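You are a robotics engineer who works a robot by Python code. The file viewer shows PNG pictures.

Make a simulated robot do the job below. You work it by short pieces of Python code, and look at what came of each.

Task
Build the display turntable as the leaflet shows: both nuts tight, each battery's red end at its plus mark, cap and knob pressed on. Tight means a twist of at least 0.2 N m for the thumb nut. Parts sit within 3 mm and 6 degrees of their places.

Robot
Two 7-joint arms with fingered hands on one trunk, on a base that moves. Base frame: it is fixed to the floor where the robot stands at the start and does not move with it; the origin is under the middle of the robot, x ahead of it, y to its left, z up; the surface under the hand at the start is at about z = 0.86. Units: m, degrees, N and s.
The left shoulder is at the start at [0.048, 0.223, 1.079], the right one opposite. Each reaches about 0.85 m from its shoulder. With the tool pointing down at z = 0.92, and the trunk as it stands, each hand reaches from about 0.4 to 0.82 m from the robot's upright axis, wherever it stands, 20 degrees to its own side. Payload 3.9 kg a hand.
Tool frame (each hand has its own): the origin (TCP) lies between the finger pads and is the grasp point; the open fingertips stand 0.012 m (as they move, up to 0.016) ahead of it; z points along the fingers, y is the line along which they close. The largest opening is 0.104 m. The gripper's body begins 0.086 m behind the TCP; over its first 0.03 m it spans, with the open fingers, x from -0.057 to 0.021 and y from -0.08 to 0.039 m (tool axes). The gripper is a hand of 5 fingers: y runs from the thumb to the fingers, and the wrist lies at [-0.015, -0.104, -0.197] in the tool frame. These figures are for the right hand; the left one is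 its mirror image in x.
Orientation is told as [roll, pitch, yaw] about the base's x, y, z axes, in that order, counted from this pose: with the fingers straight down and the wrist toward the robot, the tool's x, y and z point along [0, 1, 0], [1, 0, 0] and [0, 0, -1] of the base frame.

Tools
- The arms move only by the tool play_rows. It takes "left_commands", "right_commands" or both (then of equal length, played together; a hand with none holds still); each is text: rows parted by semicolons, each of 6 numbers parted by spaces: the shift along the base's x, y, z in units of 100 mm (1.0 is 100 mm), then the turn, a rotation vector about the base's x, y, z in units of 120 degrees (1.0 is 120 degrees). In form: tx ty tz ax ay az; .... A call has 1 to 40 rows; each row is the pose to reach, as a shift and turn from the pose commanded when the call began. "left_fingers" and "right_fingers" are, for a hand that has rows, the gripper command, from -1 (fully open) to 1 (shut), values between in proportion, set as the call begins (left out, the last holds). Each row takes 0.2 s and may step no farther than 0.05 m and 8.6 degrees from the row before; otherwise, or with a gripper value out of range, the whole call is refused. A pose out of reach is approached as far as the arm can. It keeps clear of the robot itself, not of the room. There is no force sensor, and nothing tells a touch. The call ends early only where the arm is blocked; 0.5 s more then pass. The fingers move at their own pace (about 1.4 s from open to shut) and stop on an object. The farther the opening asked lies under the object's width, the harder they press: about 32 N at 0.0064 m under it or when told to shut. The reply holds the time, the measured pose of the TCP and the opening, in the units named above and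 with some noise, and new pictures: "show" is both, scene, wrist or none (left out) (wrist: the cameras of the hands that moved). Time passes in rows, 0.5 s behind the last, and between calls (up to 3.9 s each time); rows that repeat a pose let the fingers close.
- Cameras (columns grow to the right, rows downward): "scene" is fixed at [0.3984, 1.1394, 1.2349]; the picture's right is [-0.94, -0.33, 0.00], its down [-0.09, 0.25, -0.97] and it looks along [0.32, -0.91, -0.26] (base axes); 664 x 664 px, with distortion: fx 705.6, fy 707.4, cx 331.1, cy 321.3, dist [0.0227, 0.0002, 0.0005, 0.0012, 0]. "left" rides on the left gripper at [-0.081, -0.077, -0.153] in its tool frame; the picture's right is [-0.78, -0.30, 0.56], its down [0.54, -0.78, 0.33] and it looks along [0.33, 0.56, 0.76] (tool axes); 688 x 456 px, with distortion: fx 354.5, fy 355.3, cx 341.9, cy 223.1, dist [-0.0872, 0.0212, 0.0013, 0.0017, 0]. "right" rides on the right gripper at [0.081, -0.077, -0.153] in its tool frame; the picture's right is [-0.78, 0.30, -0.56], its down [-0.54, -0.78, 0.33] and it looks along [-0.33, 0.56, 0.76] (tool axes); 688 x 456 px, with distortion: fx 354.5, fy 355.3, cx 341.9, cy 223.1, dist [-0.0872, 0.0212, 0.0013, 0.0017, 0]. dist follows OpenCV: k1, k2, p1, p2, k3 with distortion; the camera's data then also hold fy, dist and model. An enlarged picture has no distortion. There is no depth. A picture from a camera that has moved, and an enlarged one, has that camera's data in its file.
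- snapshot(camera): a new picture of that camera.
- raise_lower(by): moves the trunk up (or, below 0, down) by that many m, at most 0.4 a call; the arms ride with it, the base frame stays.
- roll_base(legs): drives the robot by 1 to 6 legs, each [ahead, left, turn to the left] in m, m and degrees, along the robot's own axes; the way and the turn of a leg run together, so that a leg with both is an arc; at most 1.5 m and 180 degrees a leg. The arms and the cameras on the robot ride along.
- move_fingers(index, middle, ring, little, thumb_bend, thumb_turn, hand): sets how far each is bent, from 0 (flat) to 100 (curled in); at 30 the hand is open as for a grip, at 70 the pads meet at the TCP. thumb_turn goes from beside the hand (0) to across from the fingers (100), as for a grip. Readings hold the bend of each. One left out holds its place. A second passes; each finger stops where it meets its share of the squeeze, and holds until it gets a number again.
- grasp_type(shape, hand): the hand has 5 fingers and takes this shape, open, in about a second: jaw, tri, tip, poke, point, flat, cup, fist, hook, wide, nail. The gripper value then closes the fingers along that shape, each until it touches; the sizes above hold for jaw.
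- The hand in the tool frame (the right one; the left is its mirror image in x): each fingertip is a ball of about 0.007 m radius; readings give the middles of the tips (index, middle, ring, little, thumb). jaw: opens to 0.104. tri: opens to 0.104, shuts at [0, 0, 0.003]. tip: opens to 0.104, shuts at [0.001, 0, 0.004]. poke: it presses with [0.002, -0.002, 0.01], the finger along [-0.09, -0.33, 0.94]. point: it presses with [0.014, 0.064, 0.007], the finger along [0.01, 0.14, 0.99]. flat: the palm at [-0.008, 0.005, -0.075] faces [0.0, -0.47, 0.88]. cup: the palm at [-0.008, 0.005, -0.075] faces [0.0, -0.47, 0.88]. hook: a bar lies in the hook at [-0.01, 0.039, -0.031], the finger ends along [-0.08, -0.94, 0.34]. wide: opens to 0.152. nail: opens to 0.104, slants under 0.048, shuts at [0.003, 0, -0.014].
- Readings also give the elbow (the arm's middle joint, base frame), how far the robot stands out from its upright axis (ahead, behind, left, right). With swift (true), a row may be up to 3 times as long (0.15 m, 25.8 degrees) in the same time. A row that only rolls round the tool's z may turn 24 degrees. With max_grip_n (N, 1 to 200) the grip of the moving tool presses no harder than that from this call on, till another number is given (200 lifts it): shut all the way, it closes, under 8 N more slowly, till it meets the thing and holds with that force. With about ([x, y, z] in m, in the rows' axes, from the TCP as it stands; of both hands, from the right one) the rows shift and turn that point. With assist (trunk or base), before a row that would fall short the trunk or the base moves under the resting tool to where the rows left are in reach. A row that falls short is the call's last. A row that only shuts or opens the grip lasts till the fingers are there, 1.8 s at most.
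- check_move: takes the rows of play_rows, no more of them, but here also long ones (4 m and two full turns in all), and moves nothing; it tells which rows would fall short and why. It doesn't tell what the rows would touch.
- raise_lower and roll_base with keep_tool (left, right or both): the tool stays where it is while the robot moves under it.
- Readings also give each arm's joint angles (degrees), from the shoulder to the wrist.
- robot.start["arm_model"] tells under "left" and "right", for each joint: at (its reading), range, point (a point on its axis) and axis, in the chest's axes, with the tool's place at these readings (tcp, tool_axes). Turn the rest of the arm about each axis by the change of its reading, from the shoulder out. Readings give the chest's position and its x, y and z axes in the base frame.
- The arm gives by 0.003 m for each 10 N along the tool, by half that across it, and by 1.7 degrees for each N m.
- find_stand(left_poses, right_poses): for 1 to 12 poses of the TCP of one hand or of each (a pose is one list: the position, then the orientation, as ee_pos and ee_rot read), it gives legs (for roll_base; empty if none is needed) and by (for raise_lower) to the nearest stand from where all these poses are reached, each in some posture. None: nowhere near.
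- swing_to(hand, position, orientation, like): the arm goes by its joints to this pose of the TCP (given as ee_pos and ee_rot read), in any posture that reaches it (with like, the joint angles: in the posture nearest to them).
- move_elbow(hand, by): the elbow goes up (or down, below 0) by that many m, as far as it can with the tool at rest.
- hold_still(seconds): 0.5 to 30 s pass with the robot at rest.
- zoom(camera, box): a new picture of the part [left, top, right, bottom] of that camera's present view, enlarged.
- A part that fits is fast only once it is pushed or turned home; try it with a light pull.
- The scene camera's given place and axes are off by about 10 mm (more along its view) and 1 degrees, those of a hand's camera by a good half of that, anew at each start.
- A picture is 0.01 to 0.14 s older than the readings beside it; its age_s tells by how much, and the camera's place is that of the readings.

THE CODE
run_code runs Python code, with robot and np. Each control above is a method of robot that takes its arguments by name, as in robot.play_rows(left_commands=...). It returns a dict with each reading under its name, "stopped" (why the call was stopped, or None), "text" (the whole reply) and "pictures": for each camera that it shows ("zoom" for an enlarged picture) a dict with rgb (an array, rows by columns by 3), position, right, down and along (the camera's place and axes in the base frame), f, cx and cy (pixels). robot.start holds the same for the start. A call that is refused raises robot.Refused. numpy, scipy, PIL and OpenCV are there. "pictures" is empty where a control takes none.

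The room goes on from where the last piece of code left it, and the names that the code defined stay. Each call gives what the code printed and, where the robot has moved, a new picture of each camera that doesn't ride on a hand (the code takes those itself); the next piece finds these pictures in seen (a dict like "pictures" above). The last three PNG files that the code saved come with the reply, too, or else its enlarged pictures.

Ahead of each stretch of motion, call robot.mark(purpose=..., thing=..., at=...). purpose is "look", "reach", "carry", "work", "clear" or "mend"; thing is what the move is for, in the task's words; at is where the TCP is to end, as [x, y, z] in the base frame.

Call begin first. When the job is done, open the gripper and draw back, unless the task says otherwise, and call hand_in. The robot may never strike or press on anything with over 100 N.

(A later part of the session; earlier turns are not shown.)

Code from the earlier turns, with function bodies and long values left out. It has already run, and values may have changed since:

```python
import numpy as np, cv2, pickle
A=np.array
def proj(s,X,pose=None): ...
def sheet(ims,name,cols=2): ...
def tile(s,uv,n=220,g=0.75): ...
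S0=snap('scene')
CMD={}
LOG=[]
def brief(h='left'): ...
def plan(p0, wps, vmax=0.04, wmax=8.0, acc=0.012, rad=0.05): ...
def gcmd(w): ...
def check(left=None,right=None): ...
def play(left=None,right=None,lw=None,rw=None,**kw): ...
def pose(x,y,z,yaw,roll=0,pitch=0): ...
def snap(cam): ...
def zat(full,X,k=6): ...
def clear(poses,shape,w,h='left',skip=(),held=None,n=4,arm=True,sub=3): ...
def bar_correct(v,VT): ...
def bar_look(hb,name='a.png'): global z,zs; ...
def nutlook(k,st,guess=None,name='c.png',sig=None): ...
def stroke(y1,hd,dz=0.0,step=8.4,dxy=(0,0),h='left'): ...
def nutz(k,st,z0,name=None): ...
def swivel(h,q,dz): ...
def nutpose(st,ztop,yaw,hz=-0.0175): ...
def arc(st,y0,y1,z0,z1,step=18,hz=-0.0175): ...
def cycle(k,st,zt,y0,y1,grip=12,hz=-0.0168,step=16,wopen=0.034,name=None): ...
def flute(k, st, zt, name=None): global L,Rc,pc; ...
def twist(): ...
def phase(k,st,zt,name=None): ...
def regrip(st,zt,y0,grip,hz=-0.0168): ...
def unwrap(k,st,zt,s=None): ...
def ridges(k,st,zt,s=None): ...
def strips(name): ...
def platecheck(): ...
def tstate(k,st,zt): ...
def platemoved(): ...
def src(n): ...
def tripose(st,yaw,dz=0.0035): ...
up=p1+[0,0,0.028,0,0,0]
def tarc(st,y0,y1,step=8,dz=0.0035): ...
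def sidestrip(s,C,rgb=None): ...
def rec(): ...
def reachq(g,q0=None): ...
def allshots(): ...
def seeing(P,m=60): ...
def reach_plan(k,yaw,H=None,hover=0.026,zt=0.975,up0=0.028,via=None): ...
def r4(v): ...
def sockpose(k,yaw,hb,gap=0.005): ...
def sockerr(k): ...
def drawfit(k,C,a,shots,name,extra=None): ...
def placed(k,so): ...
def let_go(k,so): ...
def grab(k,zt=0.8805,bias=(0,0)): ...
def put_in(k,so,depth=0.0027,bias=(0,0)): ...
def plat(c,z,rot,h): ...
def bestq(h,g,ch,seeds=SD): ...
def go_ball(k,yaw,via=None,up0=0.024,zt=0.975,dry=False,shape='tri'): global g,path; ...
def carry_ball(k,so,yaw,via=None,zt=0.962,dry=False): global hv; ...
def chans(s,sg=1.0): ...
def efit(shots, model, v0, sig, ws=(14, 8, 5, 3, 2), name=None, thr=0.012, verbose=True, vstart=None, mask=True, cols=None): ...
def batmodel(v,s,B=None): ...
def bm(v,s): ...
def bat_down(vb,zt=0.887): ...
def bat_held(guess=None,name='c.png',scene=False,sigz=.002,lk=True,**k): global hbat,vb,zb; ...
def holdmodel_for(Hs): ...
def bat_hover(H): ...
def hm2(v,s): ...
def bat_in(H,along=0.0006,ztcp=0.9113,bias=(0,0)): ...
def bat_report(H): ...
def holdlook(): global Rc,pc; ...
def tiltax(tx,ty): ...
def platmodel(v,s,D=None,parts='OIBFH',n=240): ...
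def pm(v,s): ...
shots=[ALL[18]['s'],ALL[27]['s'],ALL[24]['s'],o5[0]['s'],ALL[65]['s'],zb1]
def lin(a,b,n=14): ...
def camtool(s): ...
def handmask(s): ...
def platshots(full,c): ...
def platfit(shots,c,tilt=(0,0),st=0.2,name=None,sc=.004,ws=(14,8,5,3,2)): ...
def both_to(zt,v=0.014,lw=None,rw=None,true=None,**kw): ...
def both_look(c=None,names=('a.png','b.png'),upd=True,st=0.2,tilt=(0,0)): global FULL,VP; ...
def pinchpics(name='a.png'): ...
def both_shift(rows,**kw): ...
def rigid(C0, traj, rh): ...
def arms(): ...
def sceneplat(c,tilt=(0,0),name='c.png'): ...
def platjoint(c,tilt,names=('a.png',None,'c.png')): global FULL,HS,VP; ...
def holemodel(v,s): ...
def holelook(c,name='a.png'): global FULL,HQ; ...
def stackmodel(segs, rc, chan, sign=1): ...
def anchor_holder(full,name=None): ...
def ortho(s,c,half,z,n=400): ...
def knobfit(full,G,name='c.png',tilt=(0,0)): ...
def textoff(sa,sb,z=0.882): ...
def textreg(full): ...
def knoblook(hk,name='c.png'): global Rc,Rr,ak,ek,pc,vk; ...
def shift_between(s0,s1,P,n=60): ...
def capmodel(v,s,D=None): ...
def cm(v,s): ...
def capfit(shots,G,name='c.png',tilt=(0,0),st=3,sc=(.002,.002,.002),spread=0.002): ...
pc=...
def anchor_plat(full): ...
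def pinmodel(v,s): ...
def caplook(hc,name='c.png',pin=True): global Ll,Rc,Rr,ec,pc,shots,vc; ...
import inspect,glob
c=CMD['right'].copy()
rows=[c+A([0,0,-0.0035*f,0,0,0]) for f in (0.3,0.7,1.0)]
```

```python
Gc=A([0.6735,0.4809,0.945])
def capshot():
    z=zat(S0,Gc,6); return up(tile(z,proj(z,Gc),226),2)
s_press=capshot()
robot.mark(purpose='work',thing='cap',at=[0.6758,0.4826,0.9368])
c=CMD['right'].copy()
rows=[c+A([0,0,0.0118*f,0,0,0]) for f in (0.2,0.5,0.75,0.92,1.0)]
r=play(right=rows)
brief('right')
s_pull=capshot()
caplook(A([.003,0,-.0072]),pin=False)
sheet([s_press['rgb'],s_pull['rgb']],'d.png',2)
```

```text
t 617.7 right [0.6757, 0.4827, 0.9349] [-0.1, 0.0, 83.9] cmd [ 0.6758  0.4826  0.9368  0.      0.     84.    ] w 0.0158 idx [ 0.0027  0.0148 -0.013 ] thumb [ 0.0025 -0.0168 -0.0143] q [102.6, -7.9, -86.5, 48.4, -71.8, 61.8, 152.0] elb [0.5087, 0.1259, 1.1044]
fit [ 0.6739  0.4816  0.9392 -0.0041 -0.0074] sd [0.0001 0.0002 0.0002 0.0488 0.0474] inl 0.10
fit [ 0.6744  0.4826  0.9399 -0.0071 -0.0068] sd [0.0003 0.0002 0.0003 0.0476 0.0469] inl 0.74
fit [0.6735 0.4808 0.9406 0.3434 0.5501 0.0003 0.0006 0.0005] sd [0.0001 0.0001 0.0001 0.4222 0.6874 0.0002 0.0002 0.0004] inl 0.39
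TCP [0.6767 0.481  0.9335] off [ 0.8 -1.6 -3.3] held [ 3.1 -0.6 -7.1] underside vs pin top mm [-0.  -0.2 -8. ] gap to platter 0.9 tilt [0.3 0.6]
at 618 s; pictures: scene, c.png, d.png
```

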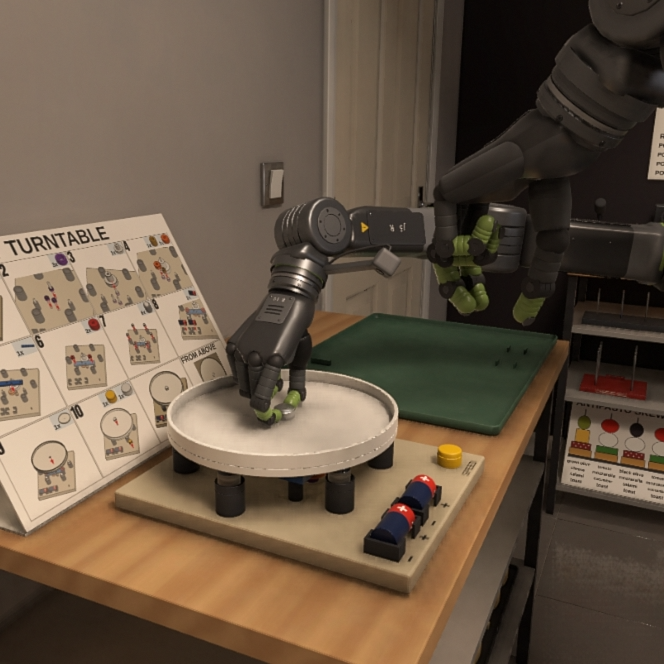

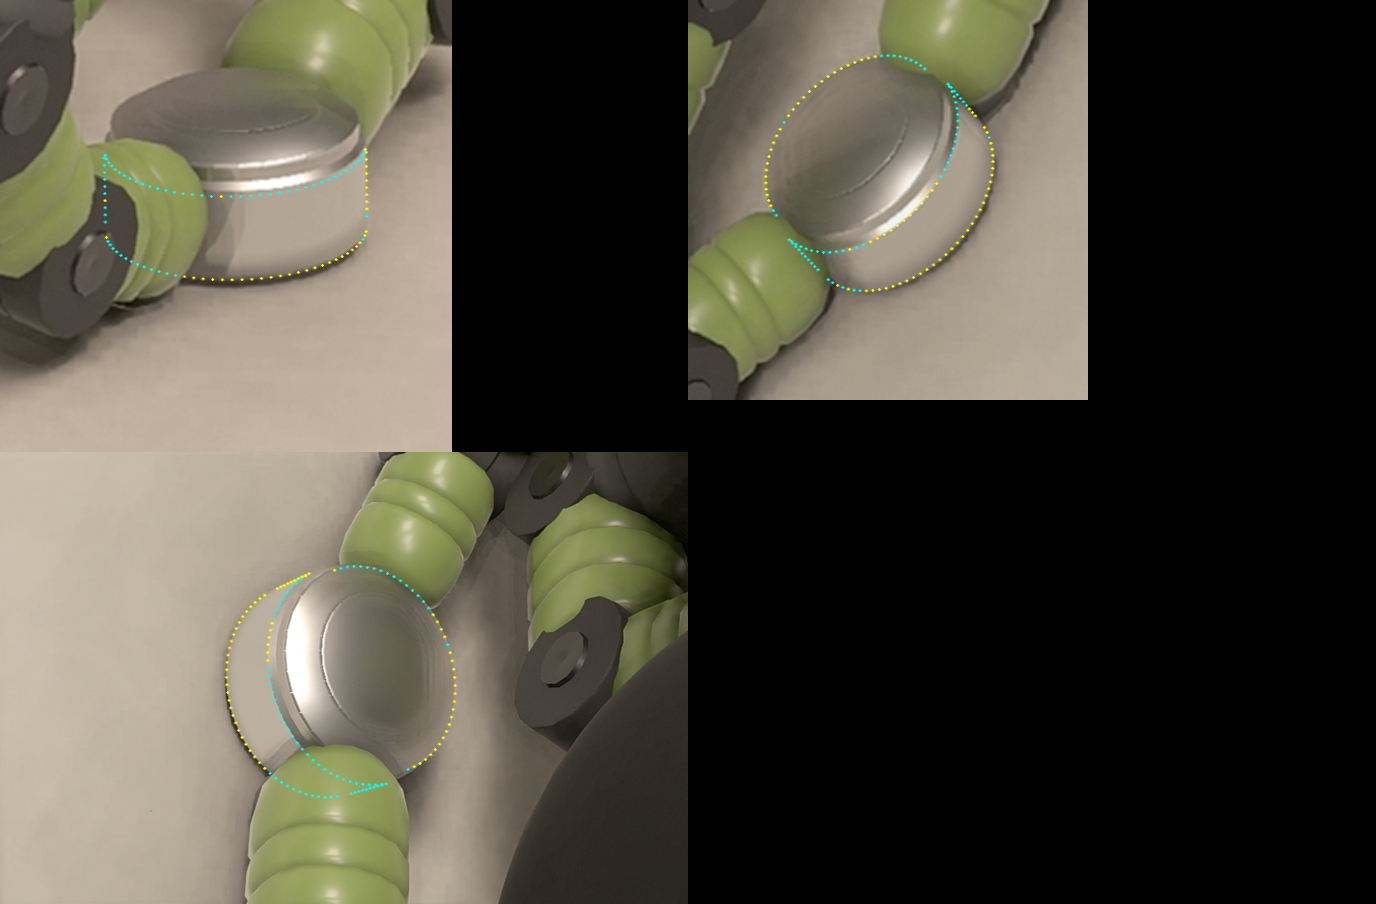

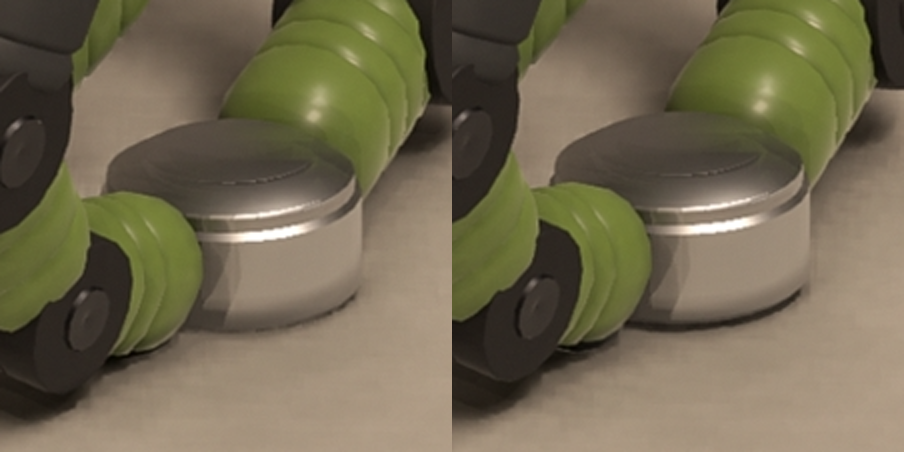

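```python
robot.mark(purpose='work',thing='cap',at=[0.6758,0.4826,0.938])
c=CMD['right'].copy()
r=play(right=[c+A([0,0,0.0012,0,0,0])])
brief('right')
s_pull2=capshot()
caplook(A([.003,0,-.0072]),pin=False,name=None)
sheet([s_press['rgb'],s_pull['rgb'],s_pull2['rgb']],'d.png',3)
import cv2
def tm(a,b,box):
    x0,y0,x1,y1=box; g=lambda s:cv2.cvtColor(np.ascontiguousarray(s['rgb']),cv2.COLOR_RGB2GRAY).astype(np.float32)
    m=cv2.matchTemplate(g(b)[y0-30:y1+30,x0-30:x1+30],g(a)[y0:y1,x0:x1],cv2.TM_CCOEFF_NORMED); j,i=np.unravel_index(m.argmax(),m.shape); return i-30,j-30,round(float(m.max()),3)
print('cap',tm(s_press,s_pull,(215,185,370,260)),tm(s_pull,s_pull2,(215,180,365,255)))
print('finger',tm(s_press,s_pull,(40,220,190,360)),tm(s_pull,s_pull2,(40,210,190,350)))
```

```text
t 618.1 right [0.6757, 0.4827, 0.9351] [-0.1, 0.0, 83.9] cmd [ 0.6758  0.4826  0.938   0.      0.     84.    ] w 0.0157 idx [ 0.0027  0.0148 -0.013 ] thumb [ 0.0025 -0.0168 -0.0143] q [102.6, -7.7, -86.4, 48.6, -71.8, 61.8, 152.0] elb [0.5087, 0.1259, 1.1044]
fit [ 0.6738  0.4816  0.9392 -0.0038 -0.0074] sd [0.0001 0.0002 0.0002 0.0491 0.0474] inl 0.09
fit [ 0.6745  0.4824  0.94   -0.0074 -0.0046] sd [0.0003 0.0002 0.0003 0.0477 0.0469] inl 0.73
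fit [0.6735 0.4808 0.9406 0.1748 0.5638 0.0003 0.0006 0.0004] sd [0.0001 0.0001 0.0001 0.4289 0.6874 0.0002 0.0002 0.0004] inl 0.43
TCP [0.6766 0.481  0.9338] off [ 0.8 -1.6 -4.2] held [ 3.1 -0.6 -6.8] underside vs pin top mm [ 0.  -0.1 -8. ] gap to platter 0.9 tilt [0.2 0.6]
cap (np.int64(-3), np.int64(-8), 0.987) (np.int64(0), np.int64(0), 0.998)
finger (np.int64(-2), np.int64(-11), 0.97) (np.int64(1), np.int64(-2), 0.994)
at 618 s; pictures: scene, d.png
```

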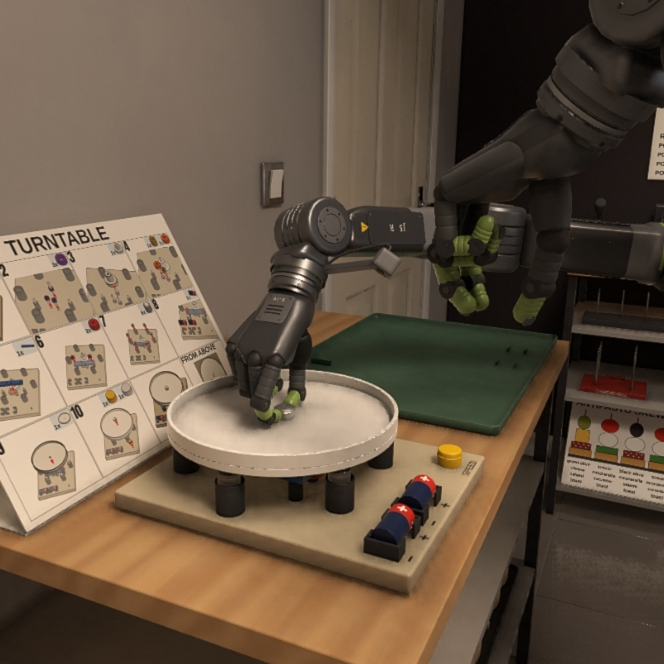

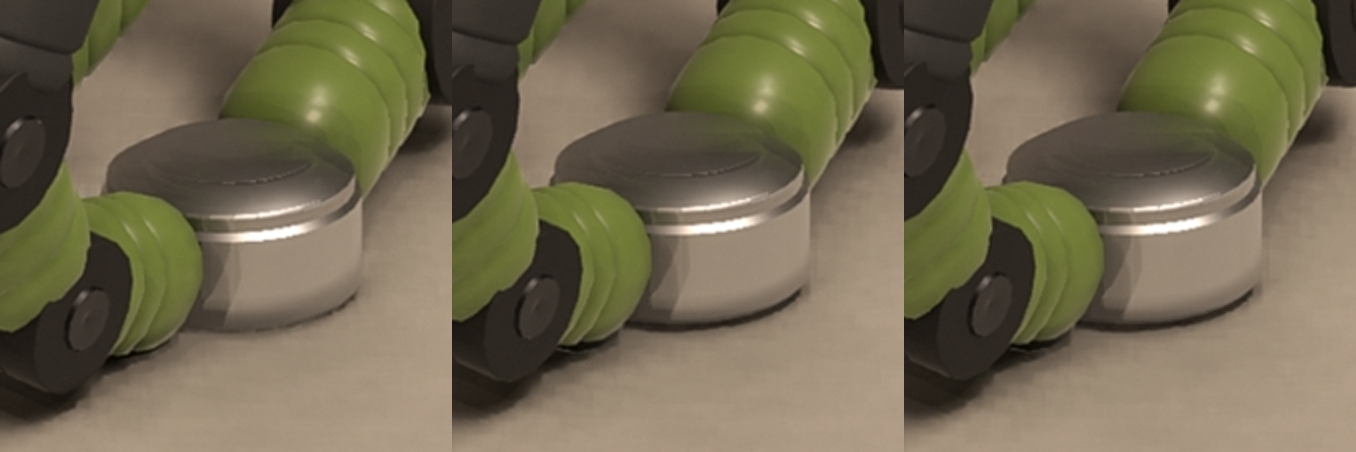

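```python
seen_=set()
for L in LOG:
    for h in ('left','right'):
        if L.get(h+'_shape')=='nail':
            w=round(L[h+'_gripper_width'],3)
            if w>0.02 and (h,w) not in seen_:
                seen_.add((h,w)); t=A(L[h+'_fingertips']); print(h,L['time_s'],w,t[0],t[4])
c=pose(0.6758,0.4826,0.935,84)
path=plan(c,[(pose(0.6758,0.4826,0.985,84),0.02,0.03),(pose(0.60,0.30,1.06,70),0.04,0.05)])
print(len(path),check(None,path))
path2=plan(c,[(pose(0.6758,0.4826,0.985,84),0.02,0.03),(pose(0.58,0.30,1.08,84),0.04,0.05)])
print(len(path2),check(None,path2))
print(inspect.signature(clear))
```

```text
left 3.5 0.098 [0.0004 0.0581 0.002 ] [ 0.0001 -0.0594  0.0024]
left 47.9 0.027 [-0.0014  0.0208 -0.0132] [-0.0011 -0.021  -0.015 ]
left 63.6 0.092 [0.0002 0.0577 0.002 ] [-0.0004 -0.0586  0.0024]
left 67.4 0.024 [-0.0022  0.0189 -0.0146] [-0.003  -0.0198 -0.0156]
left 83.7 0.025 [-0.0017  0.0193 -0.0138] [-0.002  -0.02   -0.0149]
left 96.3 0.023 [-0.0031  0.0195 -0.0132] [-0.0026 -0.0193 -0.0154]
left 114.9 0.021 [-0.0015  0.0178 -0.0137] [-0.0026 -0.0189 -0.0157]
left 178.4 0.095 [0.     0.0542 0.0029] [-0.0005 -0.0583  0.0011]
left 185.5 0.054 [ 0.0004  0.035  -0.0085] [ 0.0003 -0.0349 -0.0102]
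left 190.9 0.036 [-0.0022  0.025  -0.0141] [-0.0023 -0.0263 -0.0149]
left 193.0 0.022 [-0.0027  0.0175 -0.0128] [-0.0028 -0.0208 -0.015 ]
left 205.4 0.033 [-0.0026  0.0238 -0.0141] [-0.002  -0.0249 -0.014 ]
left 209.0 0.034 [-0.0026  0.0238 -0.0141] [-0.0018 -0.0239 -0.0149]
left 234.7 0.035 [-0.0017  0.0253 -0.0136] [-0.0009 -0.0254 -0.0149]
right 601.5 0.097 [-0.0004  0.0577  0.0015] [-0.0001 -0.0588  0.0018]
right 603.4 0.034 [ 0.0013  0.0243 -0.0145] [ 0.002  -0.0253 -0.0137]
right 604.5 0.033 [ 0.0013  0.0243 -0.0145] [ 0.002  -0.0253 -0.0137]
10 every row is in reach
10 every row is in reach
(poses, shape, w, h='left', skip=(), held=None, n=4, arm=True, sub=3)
at 618 s; pictures: scene
```

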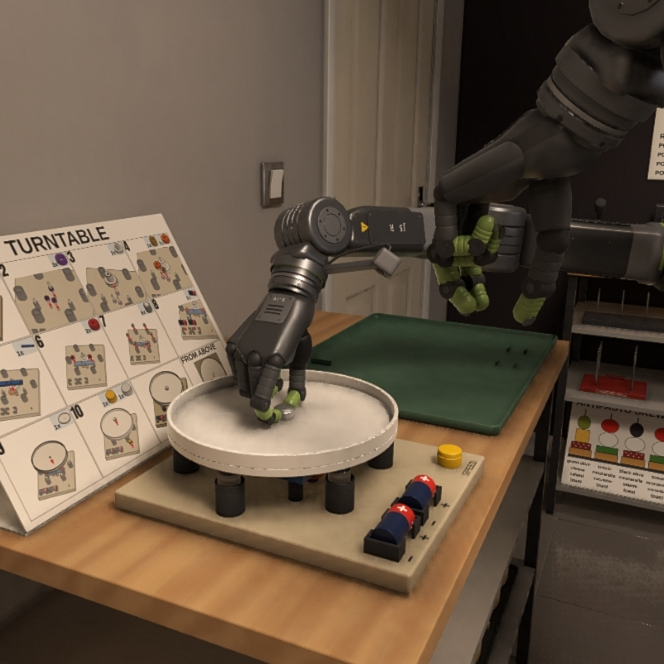

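```python
robot.mark(purpose='work',thing='cap',at=[0.6758,0.4826,0.935])
rows=[pose(0.6758,0.4826,z,84) for z in (0.936,0.932,0.929,0.929,0.932,0.935)]
r=play(right=rows)
robot.mark(purpose='clear',thing='cap',at=[0.58,0.30,1.08])
r=play(right=[CMD['right']],rw=0.034)
brief('right')
s_free=capshot()
print('cap vs pressed',tm(s_press,s_free,(235,185,370,260)),'vs pulled',tm(s_pull2,s_free,(235,180,365,255)))
sheet([s_press['rgb'],s_pull2['rgb'],s_free['rgb']],'d.png',3)
path2=plan(CMD['right'],[(pose(0.6758,0.4826,0.995,84),0.02,0.03),(pose(0.58,0.30,1.08,84),0.04,0.05)])
print(np.round(path2,3)); print(check(None,path2)); print(clear(path2[2:],'nail',0.034,h='right'))
```

```text
t 621.4 right [0.6755, 0.4818, 0.9357] [-0.1, -0.1, 83.9] cmd [ 0.6758  0.4826  0.935   0.      0.     84.    ] w 0.0345 idx [ 0.0018  0.0236 -0.014 ] thumb [ 0.0012 -0.0252 -0.0138] q [102.5, -7.7, -86.4, 48.5, -71.8, 61.7, 152.0] elb [0.5087, 0.1259, 1.1044]
cap vs pressed (np.int64(-5), np.int64(-7), 0.966) vs pulled (np.int64(0), np.int64(0), 0.977)
[[ 0.676  0.483  0.947  0.     0.    84.   ]
 [ 0.676  0.483  0.966  0.     0.    84.   ]
 [ 0.672  0.476  0.991  0.     0.    84.   ]
 [ 0.658  0.449  1.011  0.     0.    84.   ]
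 [ 0.641  0.416  1.026  0.     0.    84.   ]
 [ 0.624  0.384  1.041  0.     0.    84.   ]
 [ 0.607  0.352  1.056  0.     0.    84.   ]
 [ 0.593  0.325  1.068  0.     0.    84.   ]
 [ 0.584  0.308  1.076  0.     0.    84.   ]
 [ 0.58   0.3    1.08   0.     0.    84.   ]]
every row is in reach
ik err 0.0 mm; joint margins [54. 15. 63. 44. 94. 43.  3.] end q [116.  27. -79.  92. -65.  72. 169.] elbow z min 1.134
clear mm: pin0 51.6@0, platter 58.6@0, hub 67.7@0, rim 78.7@1
0.051592270117805525
at 621 s; pictures: scene, d.png
```

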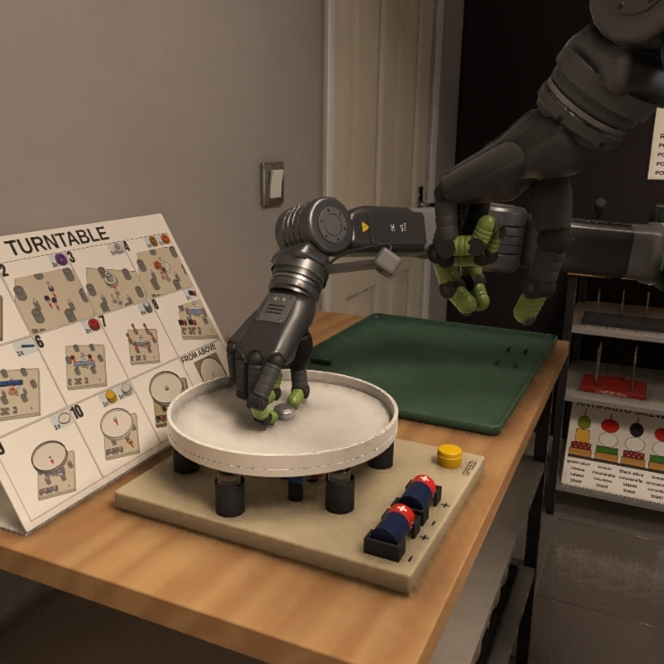

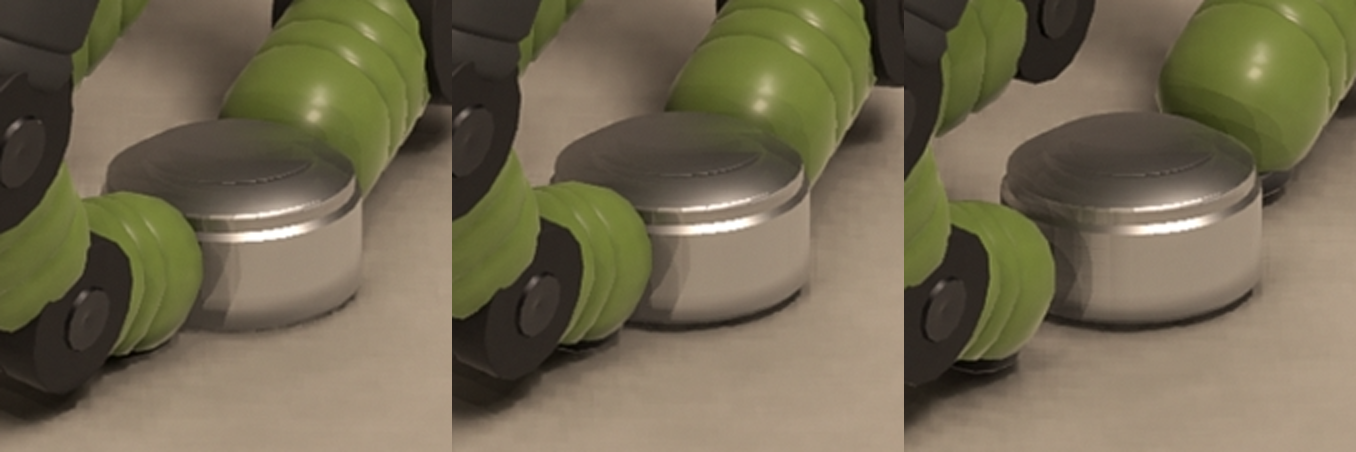

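```python
end=pose(0.62,0.33,1.07,88)
path=plan(CMD['right'],[(pose(0.6758,0.4826,0.995,84),0.02,0.03),(end,0.04,0.05)])
print(np.round(path,3)); t=check(None,path); print(t); print(clear(path[2:],'nail',0.104,h='right'))
assert 'every row is in reach' in t
robot.mark(purpose='clear',thing='cap',at=list(end[:3]))
r=play(right=path[:2],rw=0.044)
r=play(left=[CMD['left']],right=path[2:],lw=0.104,rw=0.104)
brief('right'); brief('left')
```

```text
[[ 0.676  0.483  0.947  0.     0.    84.   ]
 [ 0.676  0.483  0.966  0.     0.    84.   ]
 [ 0.674  0.476  0.99   0.     0.    84.163]
 [ 0.664  0.449  1.011  0.     0.    84.876]
 [ 0.651  0.416  1.028  0.     0.    85.747]
 [ 0.639  0.383  1.044  0.     0.    86.617]
 [ 0.629  0.355  1.057  0.     0.    87.333]
 [ 0.623  0.338  1.066  0.     0.    87.794]
 [ 0.62   0.33   1.07   0.     0.    88.   ]]
every row is in reach
ik err 0.0 mm; joint margins [57. 15. 63. 44. 95. 41. 14.] end q [113.  19. -79.  79. -64.  74. 158.] elbow z min 1.134
clear mm: platter 57.7@0, rim 58.9@0, pin0 65.1@0, ball4 72.5@0
0.0577251628440255
t 624.8 right [0.6198, 0.3302, 1.07] [0.1, 0.1, 87.8] cmd [ 0.62  0.33  1.07  0.    0.   88.  ] w 0.1 idx [-0.0003  0.0569  0.0022] thumb [ 0.0002 -0.0606  0.0021] q [117.2, 19.8, -83.8, 79.3, -59.9, 71.2, 157.4] elb [0.4921, -0.0328, 1.1798]
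t 624.8 left [0.4375, 0.6235, 1.121] [-0.1, -0.4, -25.2] cmd [  0.44   0.62   1.12   0.     0.   -25.  ] w 0.0965 idx [-0.0079  0.0539  0.0044] thumb [-0.0005 -0.0595  0.0011] q [121.2, 85.7, -59.2, 118.5, 113.1, -98.2, 14.3] elb [0.1846, 0.8158, 1.1017]
at 625 s; pictures: scene
```

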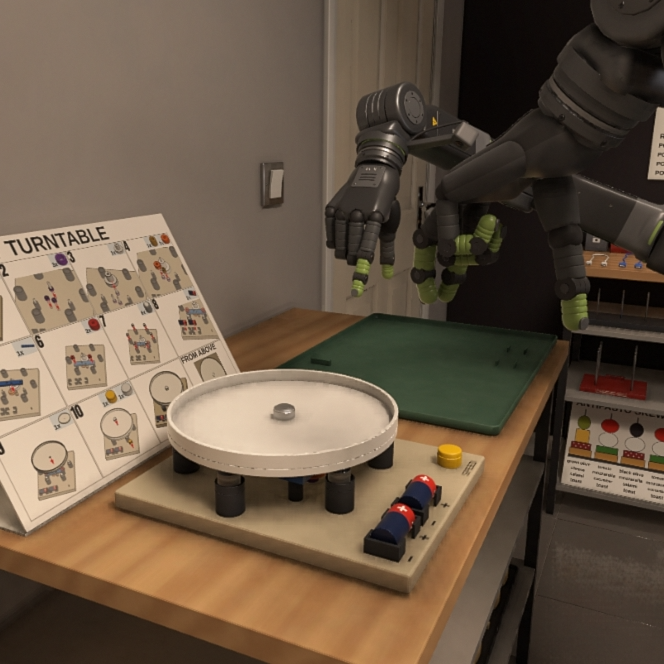

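```python
s_end=capshot(); print('cap vs released',tm(s_free,s_end,(235,180,365,255)))
print('plate moved',platemoved())
za=robot.zoom(camera='scene',box=[105,290,495,640])['pictures']['zoom']
zb=robot.zoom(camera='scene',box=[350,425,490,565])['pictures']['zoom']
zc=robot.zoom(camera='scene',box=[0,310,250,560])['pictures']['zoom']
zd=robot.zoom(camera='scene',box=[290,270,570,460])['pictures']['zoom']
from PIL import Image
def fit_(a,w=690):
    im=Image.fromarray(a); return A(im.resize((w,int(im.height*w/im.width)),Image.LANCZOS))
sheet([fit_(z['rgb']) for z in (za,zb,zc,zd)],'a.png',2)
Lf=snap('left'); Rf=snap('right')
sheet([Lf['rgb'],Rf['rgb']],'b.png',2)
```

```text
cap vs released (np.int64(-6), np.int64(1), 0.885)
plate [('so_fl', array([-0.2, -0.2]), 0.34), ('so_l', array([-0.1, -0.1]), 0.59), ('so_fr', array([0., 0.]), 0.0)]
plate moved False
at 631 s; pictures: a.png, b.png
```

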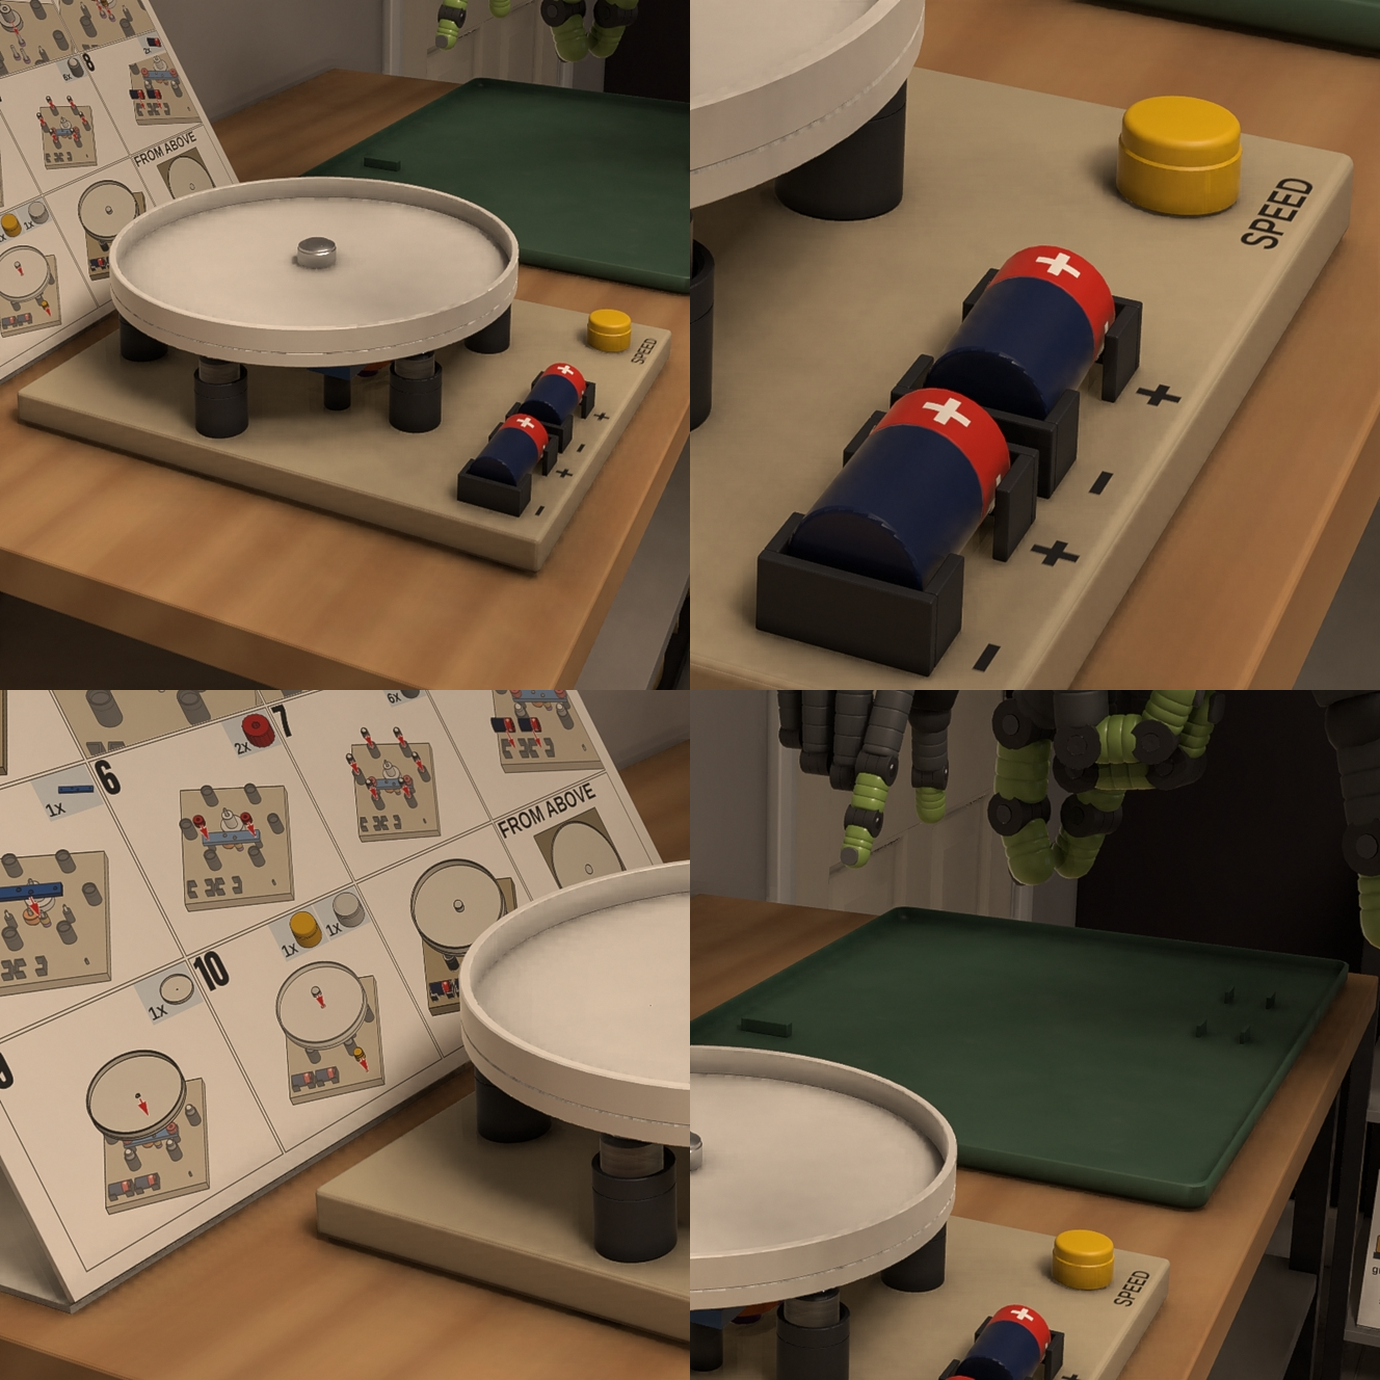

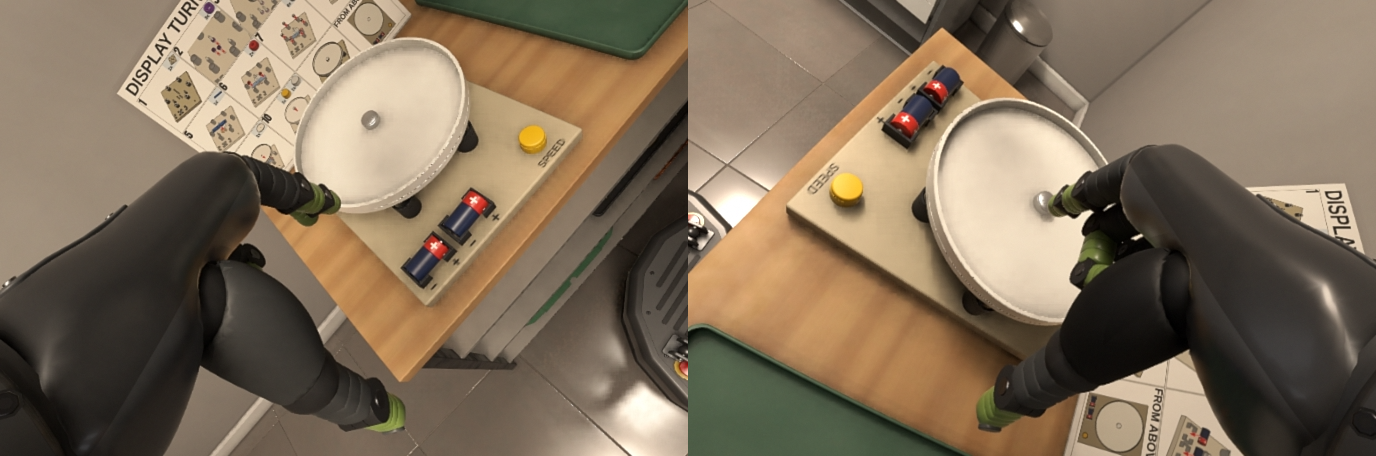

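```python
a=s_free['rgb'].copy(); b=s_end['rgb'].copy()
for im in (a,b):
    im[112,::3]=(255,0,0); im[324,::3]=(255,0,0); im[::3,357]=(255,0,0); im[::3,98]=(255,0,0)
sheet([a,b],'d.png',2)
```

```text
at 631 s; pictures: d.png
```

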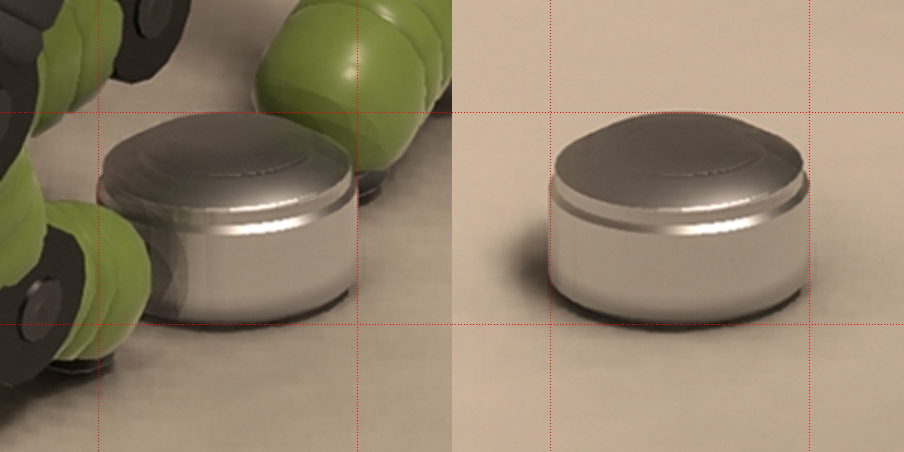

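Request:
hand_in()

```text
Handed in.
```

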